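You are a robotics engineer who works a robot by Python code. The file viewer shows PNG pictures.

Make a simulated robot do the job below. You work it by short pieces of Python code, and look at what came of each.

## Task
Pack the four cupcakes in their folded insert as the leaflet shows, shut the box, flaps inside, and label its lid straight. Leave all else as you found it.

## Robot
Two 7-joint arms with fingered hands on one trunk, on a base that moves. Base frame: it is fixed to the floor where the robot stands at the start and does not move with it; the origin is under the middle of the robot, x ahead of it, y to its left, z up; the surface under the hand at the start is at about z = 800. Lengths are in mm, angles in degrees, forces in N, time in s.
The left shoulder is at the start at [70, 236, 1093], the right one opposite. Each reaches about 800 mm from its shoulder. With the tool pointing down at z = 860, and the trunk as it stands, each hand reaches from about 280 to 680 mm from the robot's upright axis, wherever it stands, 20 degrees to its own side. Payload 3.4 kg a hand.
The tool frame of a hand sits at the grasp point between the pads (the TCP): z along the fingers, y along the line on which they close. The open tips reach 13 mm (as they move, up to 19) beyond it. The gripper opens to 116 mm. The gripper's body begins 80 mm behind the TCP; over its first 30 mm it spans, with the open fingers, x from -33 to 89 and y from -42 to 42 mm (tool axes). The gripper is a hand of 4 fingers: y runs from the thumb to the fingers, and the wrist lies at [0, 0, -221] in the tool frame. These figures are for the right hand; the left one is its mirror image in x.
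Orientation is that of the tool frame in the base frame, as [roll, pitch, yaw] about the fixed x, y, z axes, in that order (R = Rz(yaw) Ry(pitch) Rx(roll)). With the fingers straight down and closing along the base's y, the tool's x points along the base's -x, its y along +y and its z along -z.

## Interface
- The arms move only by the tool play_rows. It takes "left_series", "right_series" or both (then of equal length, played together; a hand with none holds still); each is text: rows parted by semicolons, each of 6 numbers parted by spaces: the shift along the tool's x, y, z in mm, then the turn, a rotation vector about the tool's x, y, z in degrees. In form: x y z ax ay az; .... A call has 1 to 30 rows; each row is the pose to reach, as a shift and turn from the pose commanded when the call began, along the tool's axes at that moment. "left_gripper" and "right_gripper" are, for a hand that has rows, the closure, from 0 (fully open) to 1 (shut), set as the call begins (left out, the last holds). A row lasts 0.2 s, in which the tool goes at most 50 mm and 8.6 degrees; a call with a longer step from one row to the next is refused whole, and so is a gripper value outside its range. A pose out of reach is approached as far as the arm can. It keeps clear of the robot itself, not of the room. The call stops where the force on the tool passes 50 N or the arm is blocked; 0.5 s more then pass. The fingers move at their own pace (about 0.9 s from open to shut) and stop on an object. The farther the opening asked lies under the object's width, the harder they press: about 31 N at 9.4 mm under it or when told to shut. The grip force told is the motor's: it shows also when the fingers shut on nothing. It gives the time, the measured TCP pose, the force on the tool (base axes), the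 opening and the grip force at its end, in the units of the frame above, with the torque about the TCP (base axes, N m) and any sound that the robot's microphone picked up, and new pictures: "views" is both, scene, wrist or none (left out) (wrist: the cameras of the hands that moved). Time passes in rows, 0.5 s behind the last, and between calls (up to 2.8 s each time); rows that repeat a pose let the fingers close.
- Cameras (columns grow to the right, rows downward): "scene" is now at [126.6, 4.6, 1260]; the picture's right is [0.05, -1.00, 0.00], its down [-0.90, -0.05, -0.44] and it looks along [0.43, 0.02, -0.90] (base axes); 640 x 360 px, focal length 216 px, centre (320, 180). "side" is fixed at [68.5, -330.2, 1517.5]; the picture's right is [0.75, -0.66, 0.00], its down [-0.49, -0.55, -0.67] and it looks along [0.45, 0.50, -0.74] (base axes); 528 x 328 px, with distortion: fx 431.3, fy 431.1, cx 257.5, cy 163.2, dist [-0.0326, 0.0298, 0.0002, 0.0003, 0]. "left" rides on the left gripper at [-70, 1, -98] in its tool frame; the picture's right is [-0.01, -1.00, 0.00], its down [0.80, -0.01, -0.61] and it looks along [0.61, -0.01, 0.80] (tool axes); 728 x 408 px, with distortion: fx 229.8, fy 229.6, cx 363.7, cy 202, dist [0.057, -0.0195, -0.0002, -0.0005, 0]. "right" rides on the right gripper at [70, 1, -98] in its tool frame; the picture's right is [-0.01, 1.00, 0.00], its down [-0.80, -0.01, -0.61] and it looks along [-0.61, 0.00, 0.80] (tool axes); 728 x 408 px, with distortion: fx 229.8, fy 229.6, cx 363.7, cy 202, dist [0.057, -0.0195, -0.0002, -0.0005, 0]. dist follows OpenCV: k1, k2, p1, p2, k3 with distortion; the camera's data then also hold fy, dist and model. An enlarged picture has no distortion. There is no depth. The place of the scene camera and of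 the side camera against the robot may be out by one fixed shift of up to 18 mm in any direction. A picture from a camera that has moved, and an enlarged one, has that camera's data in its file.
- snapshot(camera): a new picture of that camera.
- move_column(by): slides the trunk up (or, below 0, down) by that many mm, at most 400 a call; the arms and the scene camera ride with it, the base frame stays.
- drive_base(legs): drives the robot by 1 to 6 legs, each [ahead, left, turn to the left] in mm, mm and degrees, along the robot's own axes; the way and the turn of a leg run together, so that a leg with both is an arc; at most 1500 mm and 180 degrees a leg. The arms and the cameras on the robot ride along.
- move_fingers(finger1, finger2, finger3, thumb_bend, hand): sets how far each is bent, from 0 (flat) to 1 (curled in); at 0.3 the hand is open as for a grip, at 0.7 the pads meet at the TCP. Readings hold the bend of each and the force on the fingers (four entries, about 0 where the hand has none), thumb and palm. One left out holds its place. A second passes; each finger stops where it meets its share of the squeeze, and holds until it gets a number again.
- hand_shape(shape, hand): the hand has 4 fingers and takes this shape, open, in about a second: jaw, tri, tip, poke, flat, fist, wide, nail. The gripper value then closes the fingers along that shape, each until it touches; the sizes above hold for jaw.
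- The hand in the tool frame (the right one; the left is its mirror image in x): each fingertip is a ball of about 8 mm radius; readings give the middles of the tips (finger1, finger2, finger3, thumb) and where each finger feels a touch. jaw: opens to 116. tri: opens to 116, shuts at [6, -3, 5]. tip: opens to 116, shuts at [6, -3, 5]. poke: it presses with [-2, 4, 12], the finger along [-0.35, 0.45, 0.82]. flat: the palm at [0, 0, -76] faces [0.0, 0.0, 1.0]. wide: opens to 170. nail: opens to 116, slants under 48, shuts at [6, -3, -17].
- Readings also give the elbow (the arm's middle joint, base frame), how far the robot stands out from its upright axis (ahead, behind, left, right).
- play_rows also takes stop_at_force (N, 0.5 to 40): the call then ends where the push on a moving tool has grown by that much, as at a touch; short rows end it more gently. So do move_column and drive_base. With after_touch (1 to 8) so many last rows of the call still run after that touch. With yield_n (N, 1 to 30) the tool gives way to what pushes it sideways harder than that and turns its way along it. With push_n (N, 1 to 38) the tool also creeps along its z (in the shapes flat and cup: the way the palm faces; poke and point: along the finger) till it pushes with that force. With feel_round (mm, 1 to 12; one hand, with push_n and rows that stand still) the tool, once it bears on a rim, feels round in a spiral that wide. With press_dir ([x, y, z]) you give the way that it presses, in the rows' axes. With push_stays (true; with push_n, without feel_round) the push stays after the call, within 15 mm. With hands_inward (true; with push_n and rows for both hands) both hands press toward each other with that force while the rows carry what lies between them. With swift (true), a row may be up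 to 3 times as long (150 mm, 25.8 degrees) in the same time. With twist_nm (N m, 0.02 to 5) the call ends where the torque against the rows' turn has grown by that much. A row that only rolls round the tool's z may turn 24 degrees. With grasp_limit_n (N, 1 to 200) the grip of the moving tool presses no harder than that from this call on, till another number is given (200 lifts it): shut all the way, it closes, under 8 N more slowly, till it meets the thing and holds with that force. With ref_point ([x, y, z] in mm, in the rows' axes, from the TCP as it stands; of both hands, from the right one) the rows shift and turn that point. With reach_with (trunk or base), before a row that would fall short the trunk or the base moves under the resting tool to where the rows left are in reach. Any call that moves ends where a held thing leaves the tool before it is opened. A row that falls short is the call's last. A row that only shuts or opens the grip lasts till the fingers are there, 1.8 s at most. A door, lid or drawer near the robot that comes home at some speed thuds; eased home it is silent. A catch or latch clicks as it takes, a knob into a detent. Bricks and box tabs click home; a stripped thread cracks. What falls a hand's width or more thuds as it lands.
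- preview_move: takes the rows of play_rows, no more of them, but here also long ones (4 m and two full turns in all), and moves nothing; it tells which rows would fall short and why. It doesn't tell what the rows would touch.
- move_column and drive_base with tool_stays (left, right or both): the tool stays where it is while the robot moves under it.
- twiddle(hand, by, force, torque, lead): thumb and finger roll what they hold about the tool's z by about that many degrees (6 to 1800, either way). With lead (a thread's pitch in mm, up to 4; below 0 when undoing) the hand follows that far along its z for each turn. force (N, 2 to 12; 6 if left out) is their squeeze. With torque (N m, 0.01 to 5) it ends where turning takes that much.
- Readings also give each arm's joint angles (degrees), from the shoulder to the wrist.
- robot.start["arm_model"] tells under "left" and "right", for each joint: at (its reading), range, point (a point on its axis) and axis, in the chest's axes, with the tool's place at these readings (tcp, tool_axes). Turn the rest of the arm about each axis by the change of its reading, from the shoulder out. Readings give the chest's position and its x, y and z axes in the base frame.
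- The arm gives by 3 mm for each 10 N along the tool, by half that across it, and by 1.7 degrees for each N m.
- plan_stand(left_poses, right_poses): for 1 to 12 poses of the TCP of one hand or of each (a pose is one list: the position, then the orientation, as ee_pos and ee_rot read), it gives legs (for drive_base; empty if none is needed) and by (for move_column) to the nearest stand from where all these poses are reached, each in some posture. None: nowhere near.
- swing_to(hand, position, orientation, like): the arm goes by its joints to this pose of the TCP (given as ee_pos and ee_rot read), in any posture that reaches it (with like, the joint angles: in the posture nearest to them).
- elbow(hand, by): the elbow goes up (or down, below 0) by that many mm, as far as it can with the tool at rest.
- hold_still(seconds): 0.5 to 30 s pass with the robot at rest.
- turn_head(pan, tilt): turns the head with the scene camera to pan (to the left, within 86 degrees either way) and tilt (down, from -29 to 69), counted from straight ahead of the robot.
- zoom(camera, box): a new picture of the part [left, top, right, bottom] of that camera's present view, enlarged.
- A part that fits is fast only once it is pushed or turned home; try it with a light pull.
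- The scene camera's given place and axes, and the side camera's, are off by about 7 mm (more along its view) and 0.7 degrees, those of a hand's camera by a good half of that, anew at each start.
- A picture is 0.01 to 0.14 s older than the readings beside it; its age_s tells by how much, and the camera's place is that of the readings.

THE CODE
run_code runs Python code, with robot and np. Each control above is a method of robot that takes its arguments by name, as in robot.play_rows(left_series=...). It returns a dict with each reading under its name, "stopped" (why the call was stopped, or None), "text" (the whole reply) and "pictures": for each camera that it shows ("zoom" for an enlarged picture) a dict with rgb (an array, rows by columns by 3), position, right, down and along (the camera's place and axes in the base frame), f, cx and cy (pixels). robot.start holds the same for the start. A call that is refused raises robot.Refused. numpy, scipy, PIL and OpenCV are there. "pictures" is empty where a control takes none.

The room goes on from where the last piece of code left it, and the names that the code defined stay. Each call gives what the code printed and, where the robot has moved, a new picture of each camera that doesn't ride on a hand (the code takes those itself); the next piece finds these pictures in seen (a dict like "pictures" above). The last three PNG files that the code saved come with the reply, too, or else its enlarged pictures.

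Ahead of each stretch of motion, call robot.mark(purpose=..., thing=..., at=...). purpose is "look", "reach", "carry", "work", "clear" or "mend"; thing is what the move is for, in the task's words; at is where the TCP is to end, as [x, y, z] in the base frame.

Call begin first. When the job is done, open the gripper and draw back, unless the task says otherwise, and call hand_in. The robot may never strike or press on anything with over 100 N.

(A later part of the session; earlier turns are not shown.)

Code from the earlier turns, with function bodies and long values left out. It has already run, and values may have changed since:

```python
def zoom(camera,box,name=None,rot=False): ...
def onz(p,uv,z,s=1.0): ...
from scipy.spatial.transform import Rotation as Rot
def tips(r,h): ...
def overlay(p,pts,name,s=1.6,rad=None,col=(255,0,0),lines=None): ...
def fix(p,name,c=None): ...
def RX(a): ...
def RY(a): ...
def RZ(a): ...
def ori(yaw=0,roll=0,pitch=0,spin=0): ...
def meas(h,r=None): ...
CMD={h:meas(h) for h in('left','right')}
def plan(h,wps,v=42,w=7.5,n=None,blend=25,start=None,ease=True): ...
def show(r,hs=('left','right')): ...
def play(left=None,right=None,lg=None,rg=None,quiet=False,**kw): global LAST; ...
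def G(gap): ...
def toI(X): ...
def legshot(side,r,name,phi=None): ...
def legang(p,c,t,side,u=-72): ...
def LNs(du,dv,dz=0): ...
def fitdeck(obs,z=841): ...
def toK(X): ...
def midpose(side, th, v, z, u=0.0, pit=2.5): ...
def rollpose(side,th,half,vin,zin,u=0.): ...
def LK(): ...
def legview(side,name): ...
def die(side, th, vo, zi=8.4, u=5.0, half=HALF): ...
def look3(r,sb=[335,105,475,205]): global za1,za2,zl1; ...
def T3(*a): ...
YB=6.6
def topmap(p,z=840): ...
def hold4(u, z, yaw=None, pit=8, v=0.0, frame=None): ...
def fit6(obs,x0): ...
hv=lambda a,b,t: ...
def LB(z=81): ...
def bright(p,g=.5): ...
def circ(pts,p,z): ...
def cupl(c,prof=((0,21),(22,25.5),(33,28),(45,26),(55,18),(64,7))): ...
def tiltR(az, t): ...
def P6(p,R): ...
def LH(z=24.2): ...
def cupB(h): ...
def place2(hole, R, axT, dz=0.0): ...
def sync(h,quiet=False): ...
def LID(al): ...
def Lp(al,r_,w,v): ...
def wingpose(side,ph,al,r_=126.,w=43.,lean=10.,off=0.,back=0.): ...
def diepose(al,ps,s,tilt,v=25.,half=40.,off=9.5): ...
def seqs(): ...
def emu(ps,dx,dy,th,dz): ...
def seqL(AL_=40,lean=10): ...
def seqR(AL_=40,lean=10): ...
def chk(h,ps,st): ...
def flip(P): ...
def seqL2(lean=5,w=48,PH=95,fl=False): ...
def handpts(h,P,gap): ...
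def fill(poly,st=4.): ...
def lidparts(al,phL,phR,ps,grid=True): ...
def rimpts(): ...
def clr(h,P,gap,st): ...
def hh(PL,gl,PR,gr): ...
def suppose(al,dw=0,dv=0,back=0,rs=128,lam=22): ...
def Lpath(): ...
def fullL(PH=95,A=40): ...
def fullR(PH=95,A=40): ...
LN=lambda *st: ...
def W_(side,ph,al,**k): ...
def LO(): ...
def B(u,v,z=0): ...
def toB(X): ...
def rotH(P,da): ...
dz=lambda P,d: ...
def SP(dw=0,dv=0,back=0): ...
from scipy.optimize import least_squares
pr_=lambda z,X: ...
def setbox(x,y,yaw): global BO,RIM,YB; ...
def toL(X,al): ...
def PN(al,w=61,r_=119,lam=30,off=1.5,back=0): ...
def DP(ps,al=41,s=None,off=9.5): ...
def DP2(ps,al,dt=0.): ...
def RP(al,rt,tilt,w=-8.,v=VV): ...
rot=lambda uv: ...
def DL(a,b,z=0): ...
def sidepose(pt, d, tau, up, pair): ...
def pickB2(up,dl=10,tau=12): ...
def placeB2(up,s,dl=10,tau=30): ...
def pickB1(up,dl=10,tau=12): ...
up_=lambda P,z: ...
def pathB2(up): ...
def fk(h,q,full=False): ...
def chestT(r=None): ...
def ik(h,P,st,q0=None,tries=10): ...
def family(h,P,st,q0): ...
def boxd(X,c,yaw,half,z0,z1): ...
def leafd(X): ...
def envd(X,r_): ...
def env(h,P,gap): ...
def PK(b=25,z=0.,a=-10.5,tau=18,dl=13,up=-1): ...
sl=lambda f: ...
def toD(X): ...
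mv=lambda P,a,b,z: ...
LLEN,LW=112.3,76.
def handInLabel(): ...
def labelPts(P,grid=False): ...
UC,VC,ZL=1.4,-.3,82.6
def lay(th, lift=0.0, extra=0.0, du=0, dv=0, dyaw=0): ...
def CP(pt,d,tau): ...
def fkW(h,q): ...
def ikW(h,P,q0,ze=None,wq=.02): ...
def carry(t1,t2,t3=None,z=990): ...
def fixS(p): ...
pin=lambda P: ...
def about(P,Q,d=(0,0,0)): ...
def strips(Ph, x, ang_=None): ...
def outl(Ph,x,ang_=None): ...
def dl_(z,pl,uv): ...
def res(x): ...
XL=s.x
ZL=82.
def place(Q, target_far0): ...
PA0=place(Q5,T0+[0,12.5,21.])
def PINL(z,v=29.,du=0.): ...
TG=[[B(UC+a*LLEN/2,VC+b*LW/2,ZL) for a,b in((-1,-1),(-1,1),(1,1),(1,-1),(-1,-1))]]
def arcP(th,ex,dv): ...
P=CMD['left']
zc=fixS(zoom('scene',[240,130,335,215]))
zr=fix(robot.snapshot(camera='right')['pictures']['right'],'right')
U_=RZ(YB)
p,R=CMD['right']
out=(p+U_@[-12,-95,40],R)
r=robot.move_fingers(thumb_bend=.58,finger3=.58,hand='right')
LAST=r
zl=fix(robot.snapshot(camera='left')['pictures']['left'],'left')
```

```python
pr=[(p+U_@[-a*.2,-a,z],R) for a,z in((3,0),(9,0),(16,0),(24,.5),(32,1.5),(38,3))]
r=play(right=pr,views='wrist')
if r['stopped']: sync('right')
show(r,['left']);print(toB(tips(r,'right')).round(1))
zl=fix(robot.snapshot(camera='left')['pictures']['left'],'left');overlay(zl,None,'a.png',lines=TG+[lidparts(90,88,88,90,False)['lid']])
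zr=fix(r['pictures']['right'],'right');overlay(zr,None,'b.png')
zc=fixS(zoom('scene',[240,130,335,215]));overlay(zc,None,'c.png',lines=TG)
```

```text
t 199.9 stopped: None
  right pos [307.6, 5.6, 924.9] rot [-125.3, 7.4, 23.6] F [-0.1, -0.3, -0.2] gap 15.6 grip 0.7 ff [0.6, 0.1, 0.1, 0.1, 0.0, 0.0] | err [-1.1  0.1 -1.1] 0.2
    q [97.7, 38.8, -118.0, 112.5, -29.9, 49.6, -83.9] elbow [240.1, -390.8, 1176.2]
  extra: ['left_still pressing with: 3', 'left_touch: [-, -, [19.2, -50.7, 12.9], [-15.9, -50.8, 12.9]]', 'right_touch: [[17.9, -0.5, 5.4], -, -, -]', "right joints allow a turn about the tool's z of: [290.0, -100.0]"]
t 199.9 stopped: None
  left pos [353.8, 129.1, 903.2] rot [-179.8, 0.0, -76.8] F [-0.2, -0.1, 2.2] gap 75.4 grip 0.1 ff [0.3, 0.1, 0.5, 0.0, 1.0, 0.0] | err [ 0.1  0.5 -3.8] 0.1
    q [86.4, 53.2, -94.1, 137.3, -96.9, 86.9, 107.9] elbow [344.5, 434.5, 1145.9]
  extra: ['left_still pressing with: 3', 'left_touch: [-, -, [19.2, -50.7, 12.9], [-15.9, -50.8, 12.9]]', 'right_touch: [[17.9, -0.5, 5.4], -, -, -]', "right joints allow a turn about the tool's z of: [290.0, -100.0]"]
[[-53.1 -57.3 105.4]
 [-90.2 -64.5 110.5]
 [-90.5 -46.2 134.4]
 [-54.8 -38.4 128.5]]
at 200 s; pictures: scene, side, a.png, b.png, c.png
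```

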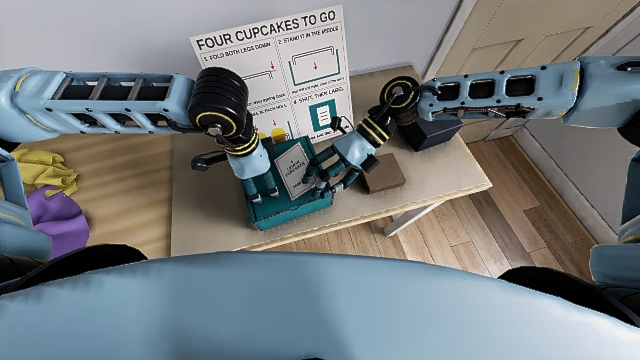

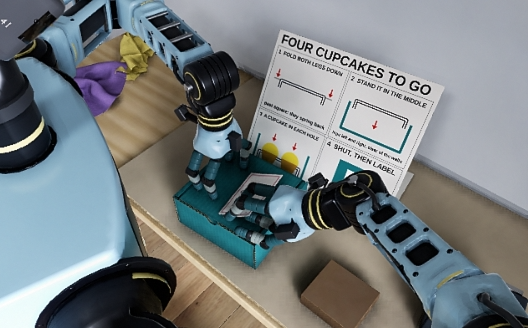

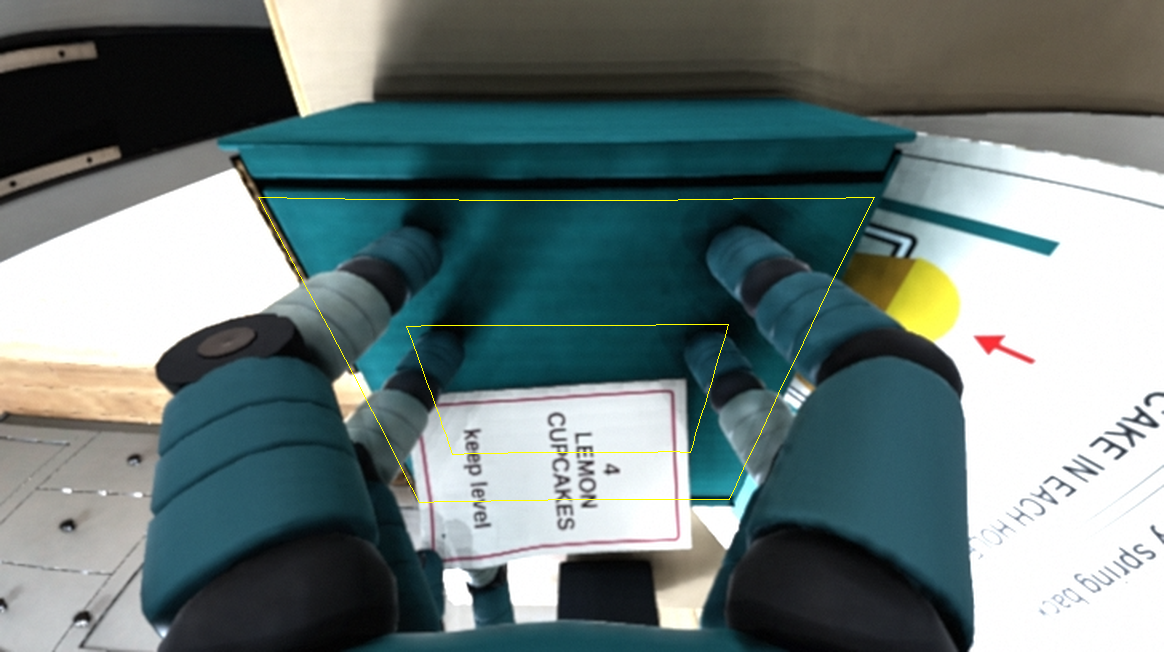

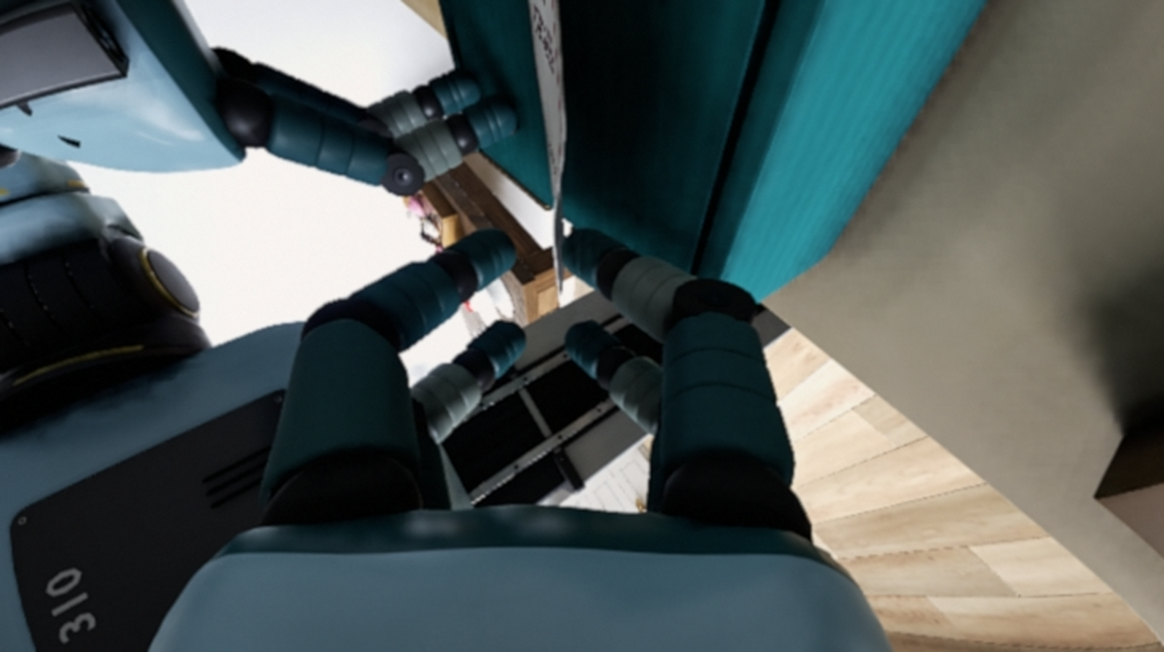

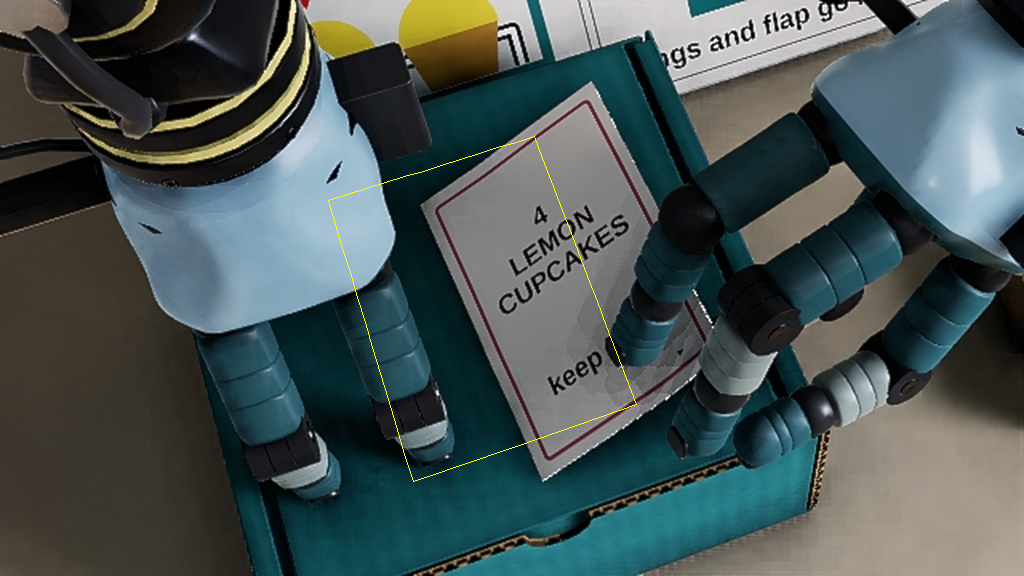

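```python
zs=fix(zoom('side',[200,155,300,235]),'side');overlay(zs,None,'a.png')
FFp=onz(zc,(543,481),892.5,1.6);FRp=onz(zc,(421,204),892.5,1.6)
print(toB(FFp).round(1),toB(FRp).round(1),np.linalg.norm(FFp-FRp))
for k,v in {'farRear':((zc,(421,204)),(zl,(686,379))),'nearRear':((zc,(591,82)),(zl,(692,548)))}.items(): X,e=T3(*v);print(k,toB(X).round(1),e)
print('left cam edge',toB(onz(zl,(686,379),892.5,1.6)).round(1),toB(onz(zl,(445,392),892.5,1.6)).round(1),'lid edge',toB(onz(zl,(300,193),892,1.6)).round(1),toB(onz(zl,(860,187),892,1.6)).round(1))
print('pin',toB(pin(meas('right'))).round(1))
```

```text
[[-69.4  -1.4  82.5]] [[44.4  7.5 82.5]] 114.11981082002131
farRear [[47.9  7.5 78.3]] [0.8 0.8]
nearRear [[ 52.7 -60.5 113.2]] [1.5 1.5]
left cam edge [[47.  11.2 82.5]] [[-48.8   4.7  82.5]] lid edge [[-69.5  82.9  82. ]] [[80.9 84.3 82. ]]
pin [[-53.4 -53.3 109.6]]
at 200 s; pictures: a.png
```

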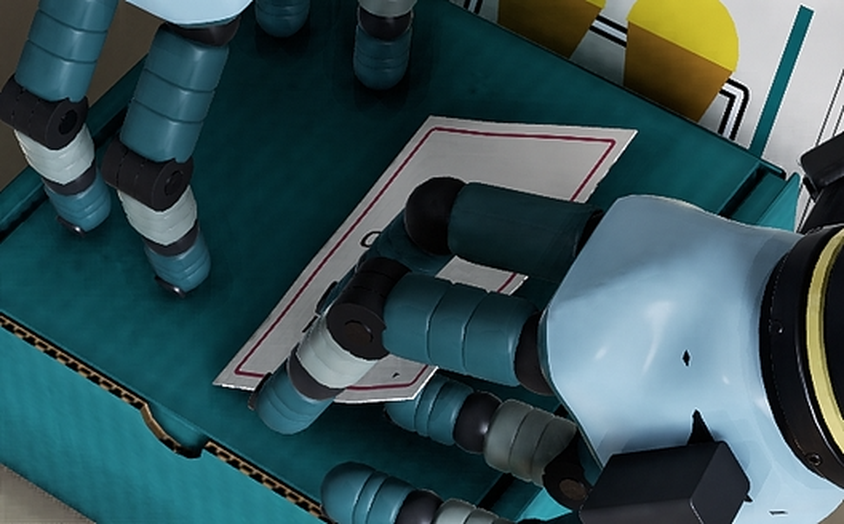

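```python
print(toB(onz(zs,(212,386),892.3,1.6)).round(1),toB(onz(zs,(430,117),892.3,1.6)).round(1))
sync('left');pL,RL_=CMD['left']
robot.mark(purpose='mend',thing='label',at=list(map(float,PA0[0])))
pl=plan('left',[(pL+[0,0,14],RL_,5),PINL(ZL+8+34,v=50)],n=4)
r=play(left=pl,right=[CMD['right']]*4,lg=G(66),rg=1,grasp_limit_n=6)
if r['stopped']: sync('left');sync('right')
p,R=CMD['right'];up1=(p+U_@[0,10,22],R);goal=(PA0[0]+[0,0,5],PA0[1])
pr=plan('right',[(*up1,10),goal],v=16);print([hh(CMD['left'],66,P,0) for P in pr])
r=play(right=pr)
if r['stopped']: sync('right')
Ph=meas('right')
zc=fixS(zoom('scene',[240,130,335,215]));overlay(zc,None,'a.png',lines=outl(Ph,XL))
zl=fix(zoom('left',[240,150,480,320]),'left');overlay(zl,None,'b.png',lines=outl(Ph,XL))
zs=fix(zoom('side',[190,145,290,225]),'side');overlay(zs,None,'c.png',lines=outl(Ph,XL))
```

```text
[[-68.6  -1.1  82.3]] [[44.3  7.4 82.3]]
sync left cmd-old [-0.3 -0.6 -4.9] 0.26 meas-cmd [0.4 1.1 1.1] 0.31
t 201.4 stopped: None
  left pos [346.9, 149.5, 938.7] rot [-179.8, -0.1, -76.8] F [-0.1, 1.2, 0.5] gap 65.9 grip 0.0 ff [0.1, 0.0, 0.0, 0.1, 0.1, 0.0] | err [-0.8  1.1 -0.3] 0.3
    q [90.0, 58.9, -89.4, 141.2, -89.8, 90.4, 105.8] elbow [330.7, 455.1, 1159.8]
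  right pos [307.8, 5.9, 924.9] rot [-125.3, 7.4, 23.6] F [0.4, -0.2, -0.6] gap 0.0 grip 1.1 ff [0.5, 0.0, 0.1, 0.0, 0.4, 0.1] | err [-0.9  0.4 -1.1] 0.2
    q [97.7, 38.7, -118.0, 112.5, -29.9, 49.6, -83.9] elbow [240.1, -390.8, 1176.2]
  extra: ['right_touch: [[19.4, -0.3, 5.0], -, -, [17.6, -0.9, 4.5]]', "left joints allow a turn about the tool's z of: [270.0, -60.0]", "right joints allow a turn about the tool's z of: [290.0, -100.0]"]
[80.0, 71.3, 57.0, 42.4, 27.8, 21.3]
t 203.1 stopped: None
  right pos [301.3, 64.3, 962.0] rot [-121.1, 6.8, 24.1] F [0.7, -1.2, 0.2] gap 0.0 grip 5.8 ff [4.9, 0.0, 0.0, 0.1, 5.7, 0.0] | err [-0.7 -2.1  0.1] 0.4
    q [97.5, 31.8, -112.9, 112.9, -25.9, 44.6, -79.6] elbow [264.2, -361.5, 1178.8]
  extra: ['right_touch: [[18.3, -0.5, 4.0], -, -, [18.5, -1.3, 5.4]]', "right joints allow a turn about the tool's z of: [300.0, -110.0]"]
at 203 s; pictures: scene, side, a.png, b.png, c.png
```

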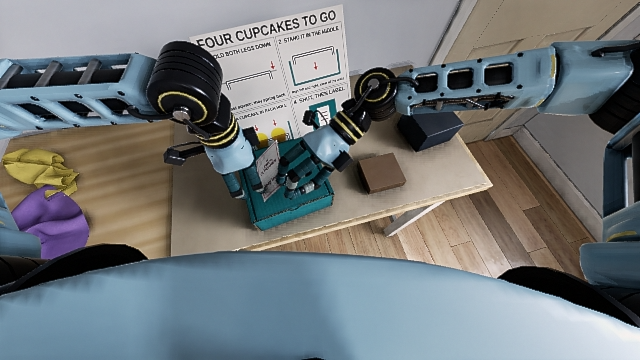

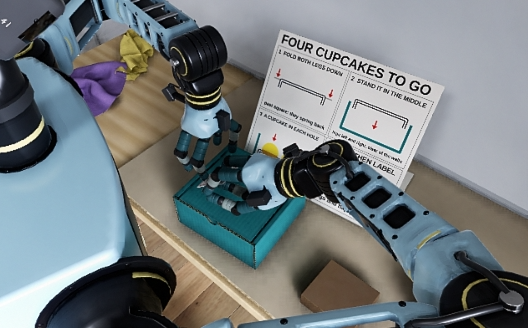

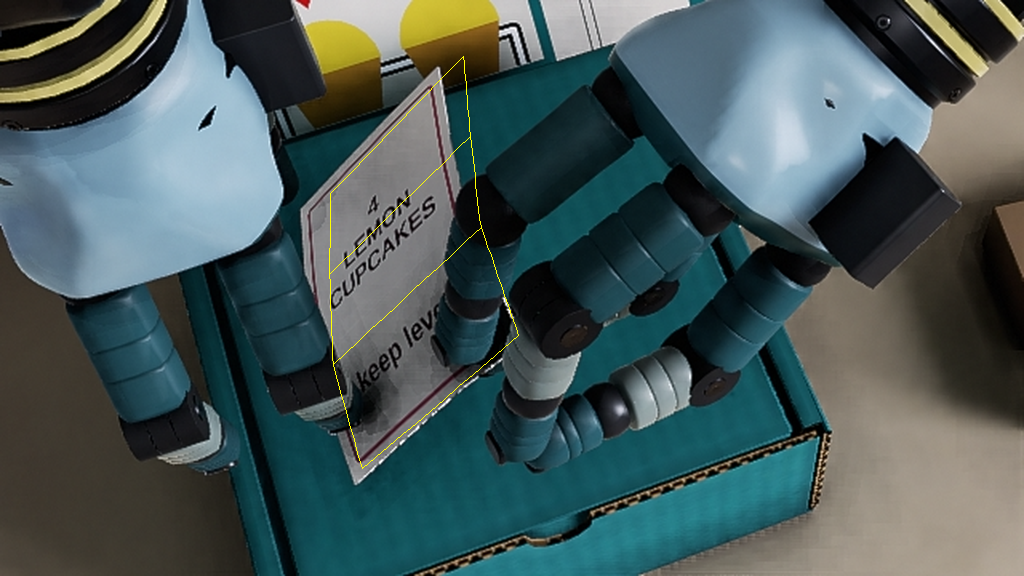

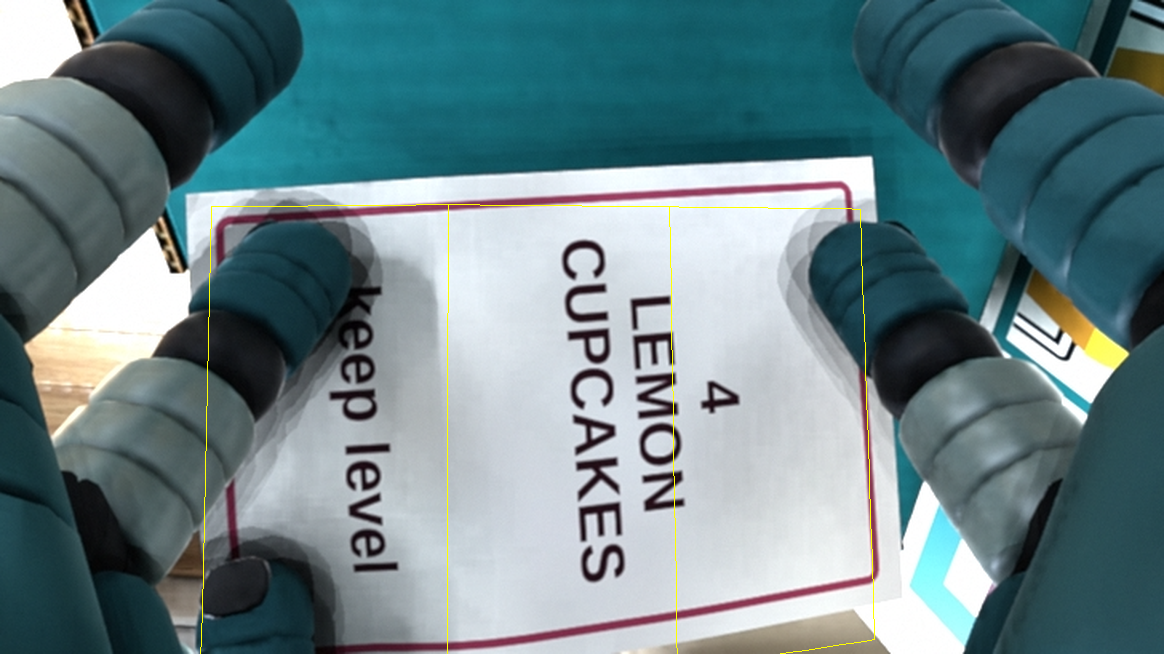

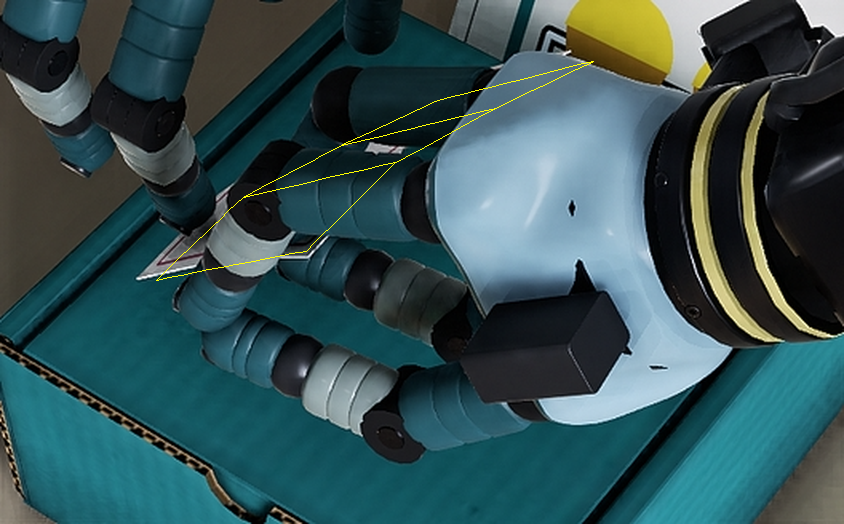

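```python
def res(x):
    f,n,_=strips(Ph,x)
    return np.concatenate([pr_(zc,f[0])-(355,485),pr_(zc,f[3])-(301,209),pr_(zc,n[3])-(438,66),pr_(zl,f[0])-(186,194),pr_(zl,f[3])-(872,156),pr_(zl,n[3])-(902,598),pr_(zs,f[0])-(136,279),
      dl_(zl,f,(450,176)),dl_(zl,n,(640,640)),dl_(zc,[f[0],n[0]],(450,395)),dl_(zc,n,(457,190)),dl_(zs,[f[0],n[0]],(305,258))])
s=least_squares(res,XL);XL2=s.x;print(XL.round(1),XL2.round(1),s.fun.round(0))
f,n,Rl=strips(Ph,XL2);print(toB(f).round(1),toB(n).round(1));Rb=RZ(-YB)@Rl;print(np.round(Rot.from_matrix(Rb).as_euler('xyz',degrees=True),1))
for k,v in {'FF':((zc,(355,485)),(zl,(186,194)),(zs,(136,279))),'farRear':((zc,(301,209)),(zl,(872,156))),'nearRear':((zc,(438,66)),(zl,(902,598)))}.items(): X,e=T3(*v);print(k,toB(X).round(1),e)
print(toB(tips(LAST,'left')).round(1))
```

```text
[-46.4 -20.4  -9.7  -0.2   2.7  14.1   1.9] [-46.9 -23.3  -7.1  -3.2   1.1  11.8   0.9] [-2. -5. -6. -2. -5. -3.  1. -2. -6. -0. -5.  0.  4. -0.  0. -1.  1. -4.  6.]
[[-58.8  52.7 109.1]
 [-21.4  54.6 107.9]
 [ 15.2  51.7 100.7]
 [ 51.7  48.4  93.2]] [[-54.2  -6.3 156.7]
 [-16.8  -4.4 155.5]
 [ 19.8  -7.3 148.4]
 [ 56.3 -10.6 140.8]]
[-38.9   1.9   2.9]
FF [[-59.7  52.6 109.1]] [0.8 0.8 0.7]
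farRear [[53.2 46.8 90.1]] [0.8 0.8]
nearRear [[ 57.  -12.1 139.3]] [0.9 0.9]
[[-40.3  89.  123.2]
 [-40.3  51.9 122.6]
 [ 41.8  51.4 124.1]
 [ 41.4  89.2 123.8]]
at 203 s; pictures: none, as the robot has not moved
```

```python
XL=XL2;Pc=CMD['right'];err=np.array([0,0,-.8]);Qc=RX(-42)@Rb.T
T0=np.array([UC-LLEN/2,VC+LW/2,ZL])
PB=place(Qc,T0);PA=place(Qc,T0+[0,11,12.5]);PA0=place(Qc,T0+[0,11,20.])
pr=plan('right',[(*PA0,3),PA],n=4)+plan('right',[PB],n=4,start=PA)
Pc=PB
def arcP(th,ex,dv): 
    t0,t=np.radians(42),np.radians(th);return about(Pc,RX(-ex),(0,-61.3*(np.cos(t)-np.cos(t0))+dv,61.3*(np.sin(t)-np.sin(t0))))
pr+=[arcP(*x) for x in((39.5,.2,0),(35,.7,0),(30.5,1.2,0),(27,1.6,0),(25,2,0))]
print([env('right',P,0)['box'] for P in pr],toB(pin(pr[-1])))
pl=[CMD['left']]*6+plan('left',[PINL(ZL+8+17,v=27)],n=7)
print([hh(a,66,b,0) for a,b in zip(pl,pr)])
robot.mark(purpose='carry',thing='label',at=list(map(float,pr[-1][0])))
r=play(left=pl,right=pr,views='wrist')
if r['stopped']: sync('left');sync('right')
print(toB(tips(r,'right')).round(1),toB(tips(r,'left')).round(1))
zc=fixS(zoom('scene',[240,130,335,215]));overlay(zc,None,'a.png',lines=TG)
zl=fix(zoom('left',[164,80,564,320]),'left');overlay(zl,None,'b.png',lines=TG+[lidparts(90,88,88,90,False)['lid']])
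zs=fix(zoom('side',[190,145,290,225]),'side');overlay(zs,None,'c.png',lines=TG)
```

```text
[41, 41, 38, 33, 31, 27, 23, 21, 19, 16, 12, 9, 7] [[-45.7 -17.7 108.9]]
[22.2, 23.7, 25.1, 25.3, 27.4, 31.2, 33.4, 31.4, 28.6, 27.1, 25.3, 24.1, 23.7]
t 206.0 stopped: None
  left pos [352.2, 125.3, 921.6] rot [-179.9, 0.0, -76.7] F [0.3, -0.3, 0.1] gap 66.0 grip 0.1 ff [0.1, 0.0, 0.1, 0.1, 0.0, 0.0] | err [-0.8 -0.8 -0.4] 0.2
    q [87.9, 52.8, -91.2, 137.6, -93.2, 89.1, 108.5] elbow [348.1, 432.6, 1150.5]
  right pos [304.5, 41.8, 923.5] rot [-126.5, 5.2, 20.7] F [-0.5, -0.2, -1.2] gap 0.0 grip 6.6 ff [4.8, 0.0, 0.0, 0.0, 5.7, 0.0] | err [-1.5 -1.1 -0.2] 0.3
    q [99.7, 33.5, -119.0, 115.3, -30.8, 39.7, -79.3] elbow [253.3, -369.8, 1185.7]
  extra: ['right_touch: [[17.9, -0.2, 5.0], -, -, [17.9, -1.2, 5.6]]', "left joints allow a turn about the tool's z of: [280.0, -60.0]", "right joints allow a turn about the tool's z of: [290.0, -110.0]"]
[[-48.1 -22.5 104.7]
 [-84.7 -25.2 108.7]
 [-84.3 -19.5 119.7]
 [-48.3 -14.4 114. ]] [[-40.9  63.9 106.2]
 [-40.8  26.8 105.6]
 [ 41.3  26.5 107.1]
 [ 40.8  64.3 106.8]]
at 206 s; pictures: scene, side, a.png, b.png, c.png
```

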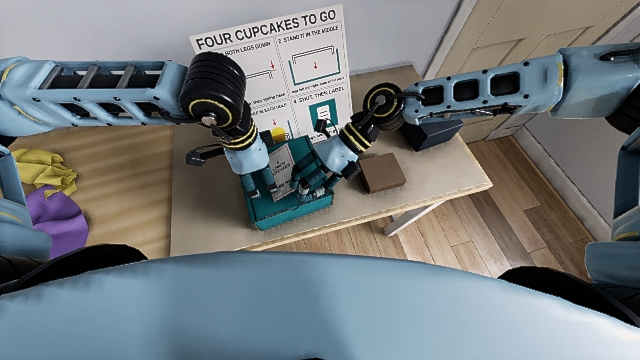

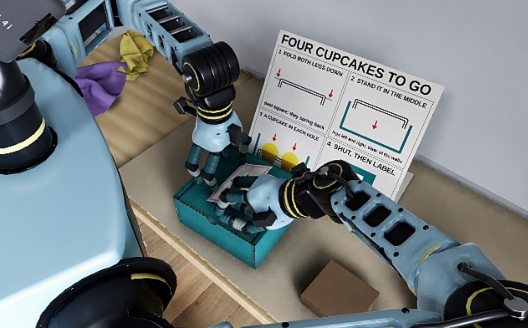

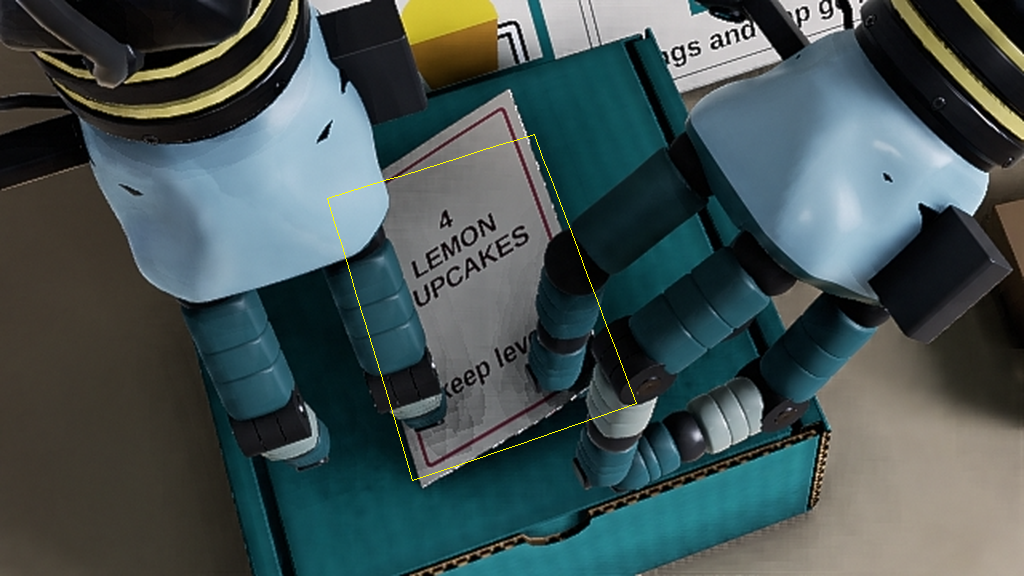

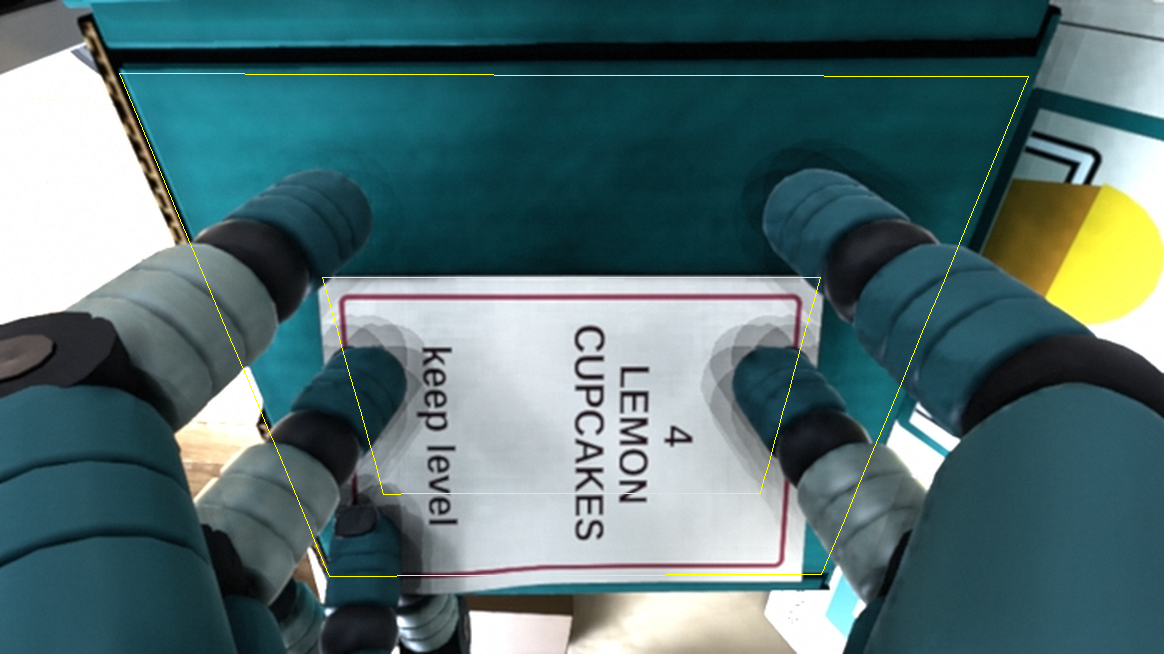

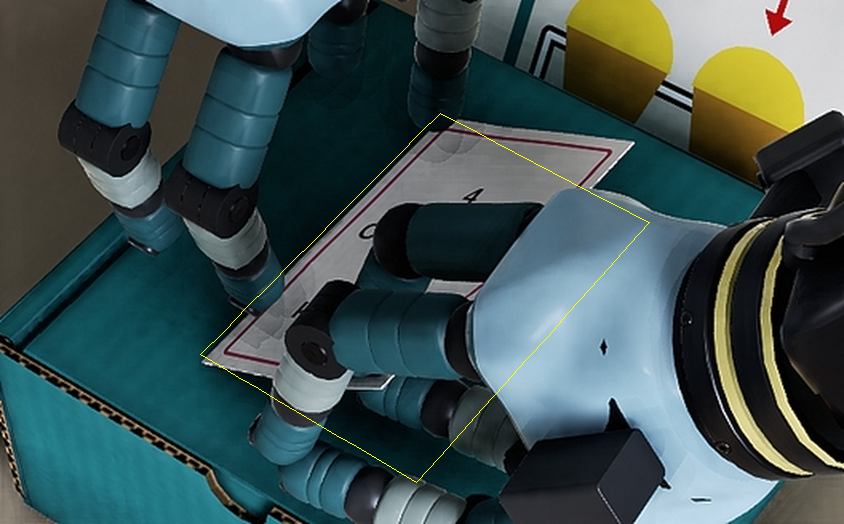

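```python
def PIN2(z,v=25.,du=0.,tv=3.,tu=.5):
    R=RZ(YB)@RX(tv)@RY(-tu)@ori(90);return (B(UC+du,v,z)-R@np.array([19,0,5.]),R)
T_=PIN2(90);print(toB(np.array([T_[0]+T_[1]@np.array(x) for x in([-19,41,5],[19,41,5],[19,-41,5],[-19,-41,5])])).round(1))
p,R=CMD['right'];PR=(p+U_@[1.5,3,-2],R)
pr=plan('right',[PR],n=2);pl=[PIN2(z,26) for z in(103,100,96,92.5,90,88,86.5,85)]
robot.mark(purpose='work',thing='label',at=list(map(float,T_[0])))
print(hh(T_,66,PR,0))
r=play(left=pl,right=pr,stop_at_force=7)
if r['stopped']: sync('left');sync('right')
print(toB(tips(r,'left')).round(1))
r=play(left=[CMD['left']]*5,push_n=10,push_stays=True,views='wrist')
print(toB(tips(r,'left')).round(1),r['right_contact_force'])
zc=fixS(zoom('scene',[240,130,335,215]));overlay(zc,None,'a.png',lines=TG)
zl=fix(zoom('left',[164,80,564,320]),'left');overlay(zl,None,'b.png',lines=TG+[lidparts(90,88,88,90,False)['lid']])
zs=fix(zoom('side',[190,145,290,225]),'side');overlay(zs,None,'c.png',lines=TG)
```

```text
[[-39.6  63.   91.6]
 [-39.6  25.   89.6]
 [ 42.4  25.   90.4]
 [ 42.4  62.9  92.3]]
16.7
t 208.4 stopped: stopped in row 8 (left hand): the force on the tool changed by as much as was asked; the commanded pose now lies on the row's line, as far along as the tool got
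  left pos [353.1, 123.5, 904.9] rot [-179.4, 2.5, -76.6] F [0.4, -1.1, 1.7] gap 66.0 grip 0.0 ff [0.0, 0.8, 1.1, 0.0, 0.0, 0.0] | err [0. 0. 0.] 0.0
    q [86.4, 49.6, -93.4, 135.6, -95.9, 89.9, 109.9] elbow [353.3, 418.7, 1141.3]
  right pos [307.6, 46.4, 922.3] rot [-126.7, 5.1, 20.8] F [1.0, 0.5, -1.4] gap 0.0 grip 5.9 ff [5.6, 0.1, 0.0, 0.0, 5.6, 0.0] | err [0. 0. 0.] 0.0
    q [99.3, 32.6, -118.8, 114.5, -30.8, 39.5, -79.1] elbow [259.1, -365.5, 1183.3]
  extra: ['left_touch: [-, [22.4, 45.1, 13.0], [22.9, -44.3, 13.3], -]', 'right_touch: [[18.0, 0.0, 5.0], -, -, [19.4, -0.7, 4.1]]', "left joints allow a turn about the tool's z of: [280.0, -60.0]", "right joints allow a turn about the tool's z of: [290.0, -110.0]", "stopped in row 8 (left hand): the force on the tool changed by as much as was asked; the commanded pose now lies on the row's line, as far along as the tool got"]
sync left cmd-old [ 0.8  1.3 -1.2] 0.51 meas-cmd [-0.8 -1.3  1.2] 0.51
sync right cmd-old [-0.2 -0.1 -1. ] 0.07 meas-cmd [0.2 0.1 1. ] 0.07
[[-40.5  62.1  90. ]
 [-40.3  25.1  87.8]
 [ 41.8  24.8  89.9]
 [ 41.2  62.6  91.3]]
t 209.7 stopped: None
  left pos [353.5, 123.1, 903.8] rot [-178.8, 2.5, -76.6] F [-1.3, -0.1, 10.5] gap 65.9 grip 0.0 ff [0.0, 2.2, 8.1, 0.0, 0.0, 0.0] | err [0. 0. 0.] 0.0
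    q [86.3, 49.3, -93.6, 135.7, -96.7, 90.0, 110.3] elbow [360.2, 416.6, 1142.0]
  extra: ['left_mean force: [-0.23, -0.61, 6.7]', 'left_still pressing with: 10', 'left_touch: [-, [23.5, 46.2, 12.9], [23.5, -45.0, 12.7], -]', 'right_mean force: [0.05, 0.87, -1.08]', 'right_touch: [[19.3, 0.1, 5.2], -, -, [20.0, -1.2, 4.2]]', "left joints allow a turn about the tool's z of: [280.0, -60.0]"]
[[-40.1  61.7  88.4]
 [-39.9  24.6  86.2]
 [ 42.1  24.3  89.2]
 [ 41.6  62.1  90.6]] [0.4, 0.8, -2.5]
at 210 s; pictures: scene, side, a.png, b.png, c.png
```

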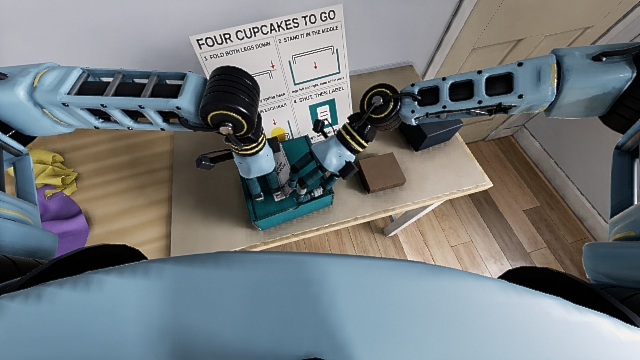

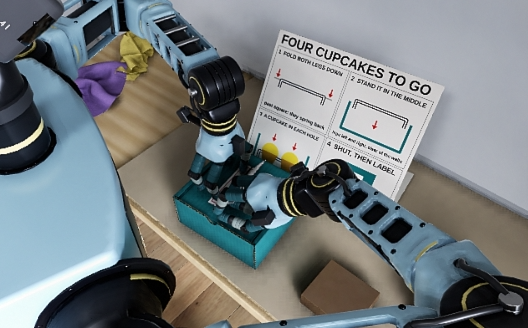

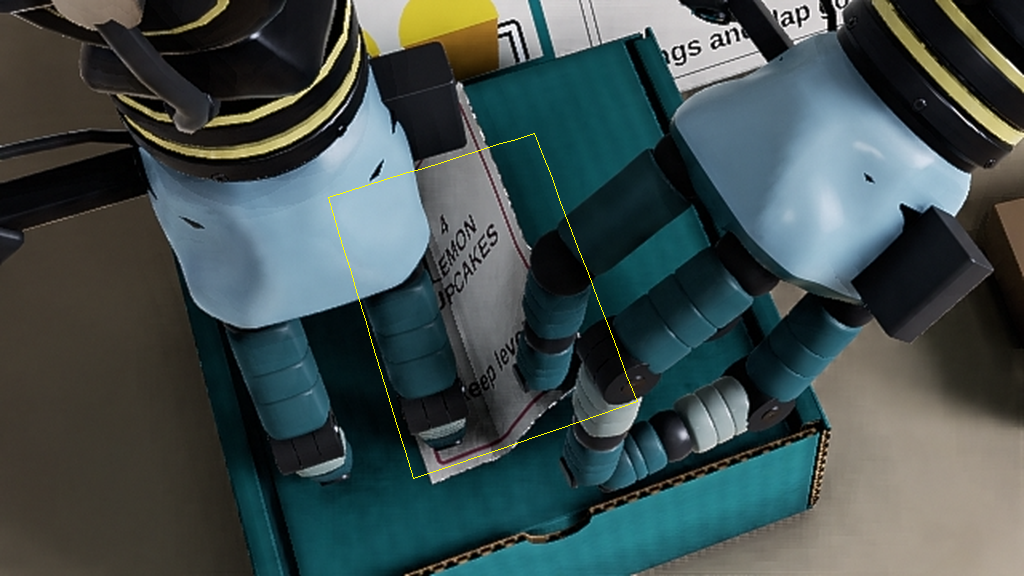

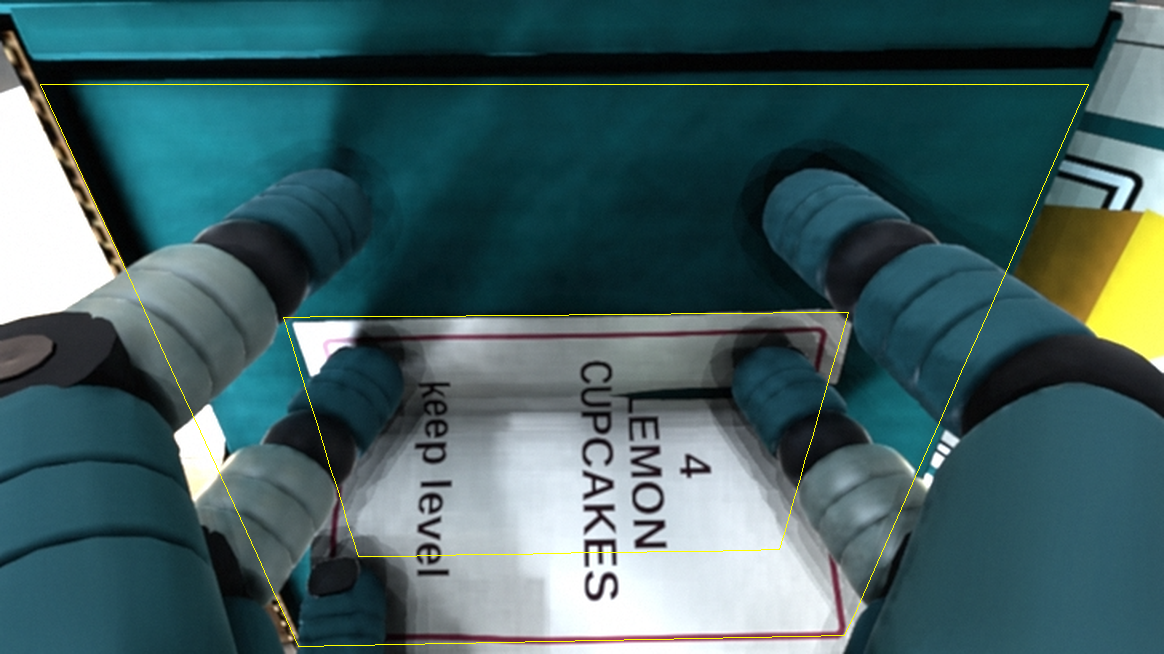

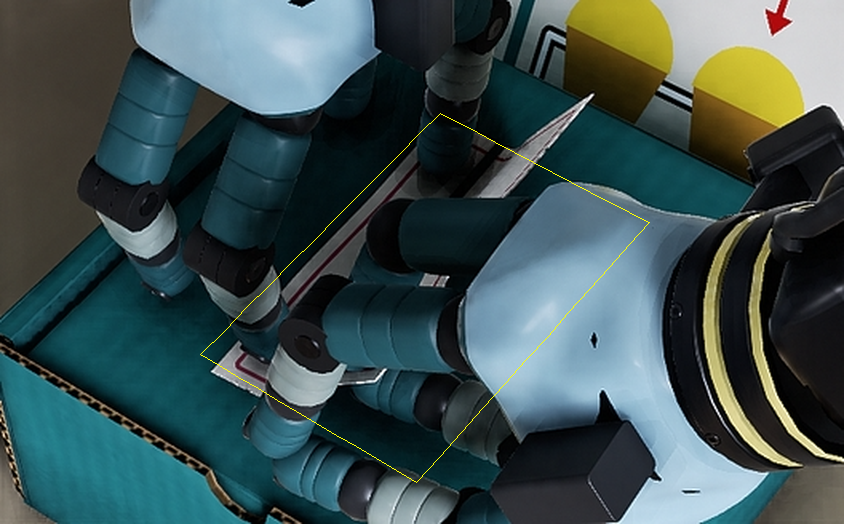

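```python
sync('left');P=CMD['left']
Qw=U_@RY(-1.2)@U_.T
r=play(left=[(P[0],Qw@P[1])]*4,push_n=12,push_stays=True)
print(toB(tips(r,'left')).round(1))
p,R=CMD['right']
robot.mark(purpose='clear',thing='label',at=list(map(float,p+U_@[-10,-90,30])))
r=play(right=[(p+U_@[0,-.5,-1],R),(p+U_@[0,-1.5,-2],R),(p+U_@[0,-2,-2.5],R)],rg=G(12),views='wrist')
if r['stopped']: sync('right')
show(r,['left']);print(toB(tips(r,'right')).round(1))
zl=fix(zoom('left',[164,80,564,320]),'left');overlay(zl,None,'a.png',lines=TG+[lidparts(90,88,88,90,False)['lid']])
zr=fix(r['pictures']['right'],'right');overlay(zr,None,'b.png')
zc=fixS(zoom('scene',[240,130,335,215]));overlay(zc,None,'c.png',lines=TG)
```

```text
sync left cmd-old [-0.6  1.7 -4.1] 0.88 meas-cmd [ 0.6 -1.7  4.1] 0.88
t 210.9 stopped: None
  left pos [353.3, 123.1, 903.4] rot [-178.2, 2.3, -76.5] F [-1.4, -1.6, 12.0] gap 65.5 grip 0.0 ff [0.0, 5.1, 7.1, 0.0, 0.1, 0.0] | err [0. 0. 0.] 0.0
    q [86.2, 49.5, -93.8, 136.2, -97.5, 89.9, 110.8] elbow [357.0, 417.8, 1144.2]
  extra: ['left_mean force: [-0.82, -1.35, 11.45]', 'left_still pressing with: 12', 'left_touch: [-, [22.4, 44.9, 13.2], [22.9, -45.3, 12.4], -]', 'right_mean force: [-0.33, 1.42, -1.94]', 'right_touch: [[18.0, -0.3, 5.1], -, -, [19.6, -1.4, 3.6]]', "left joints allow a turn about the tool's z of: [280.0, -60.0]"]
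[[-40.3  61.7  87.5]
 [-39.6  23.7  87.3]
 [ 42.   24.4  89.3]
 [ 41.4  62.2  90.5]]
t 212.0 stopped: None
  right pos [306.7, 44.2, 920.5] rot [-126.5, 5.1, 20.7] F [1.0, 0.3, -0.8] gap 12.8 grip 0.0 ff [0.9, 0.0, 0.0, 0.1, 0.0, 0.0] | err [-1.2 -0.2  1.7] 0.2
    q [98.8, 32.7, -118.9, 114.2, -31.0, 39.6, -79.6] elbow [259.0, -365.6, 1181.5]
  extra: ['left_still pressing with: 12', 'left_touch: [-, [23.1, 44.6, 13.5], [23.3, -44.6, 13.1], -]', 'right_touch: [[18.0, 9.8, 4.0], -, -, -]', "right joints allow a turn about the tool's z of: [290.0, -110.0]"]
t 212.0 stopped: None
  left pos [353.2, 123.1, 903.5] rot [-178.2, 2.3, -76.5] F [-0.8, -1.9, 12.6] gap 66.0 grip 0.1 ff [0.1, 6.5, 6.0, 0.0, 0.0, 0.0] | err [-0.1  0.   0.1] 0.0
    q [86.2, 49.5, -93.8, 136.2, -97.4, 89.9, 110.7] elbow [357.0, 417.8, 1144.2]
  extra: ['left_still pressing with: 12', 'left_touch: [-, [23.1, 44.6, 13.5], [23.3, -44.6, 13.1], -]', 'right_touch: [[18.0, 9.8, 4.0], -, -, -]', "right joints allow a turn about the tool's z of: [290.0, -110.0]"]
[[-43.9 -27.7  92.5]
 [-81.7 -30.9  98.8]
 [-82.4 -12.4 120.6]
 [-46.   -8.7 116.6]]
at 212 s; pictures: scene, side, a.png, b.png, c.png
```

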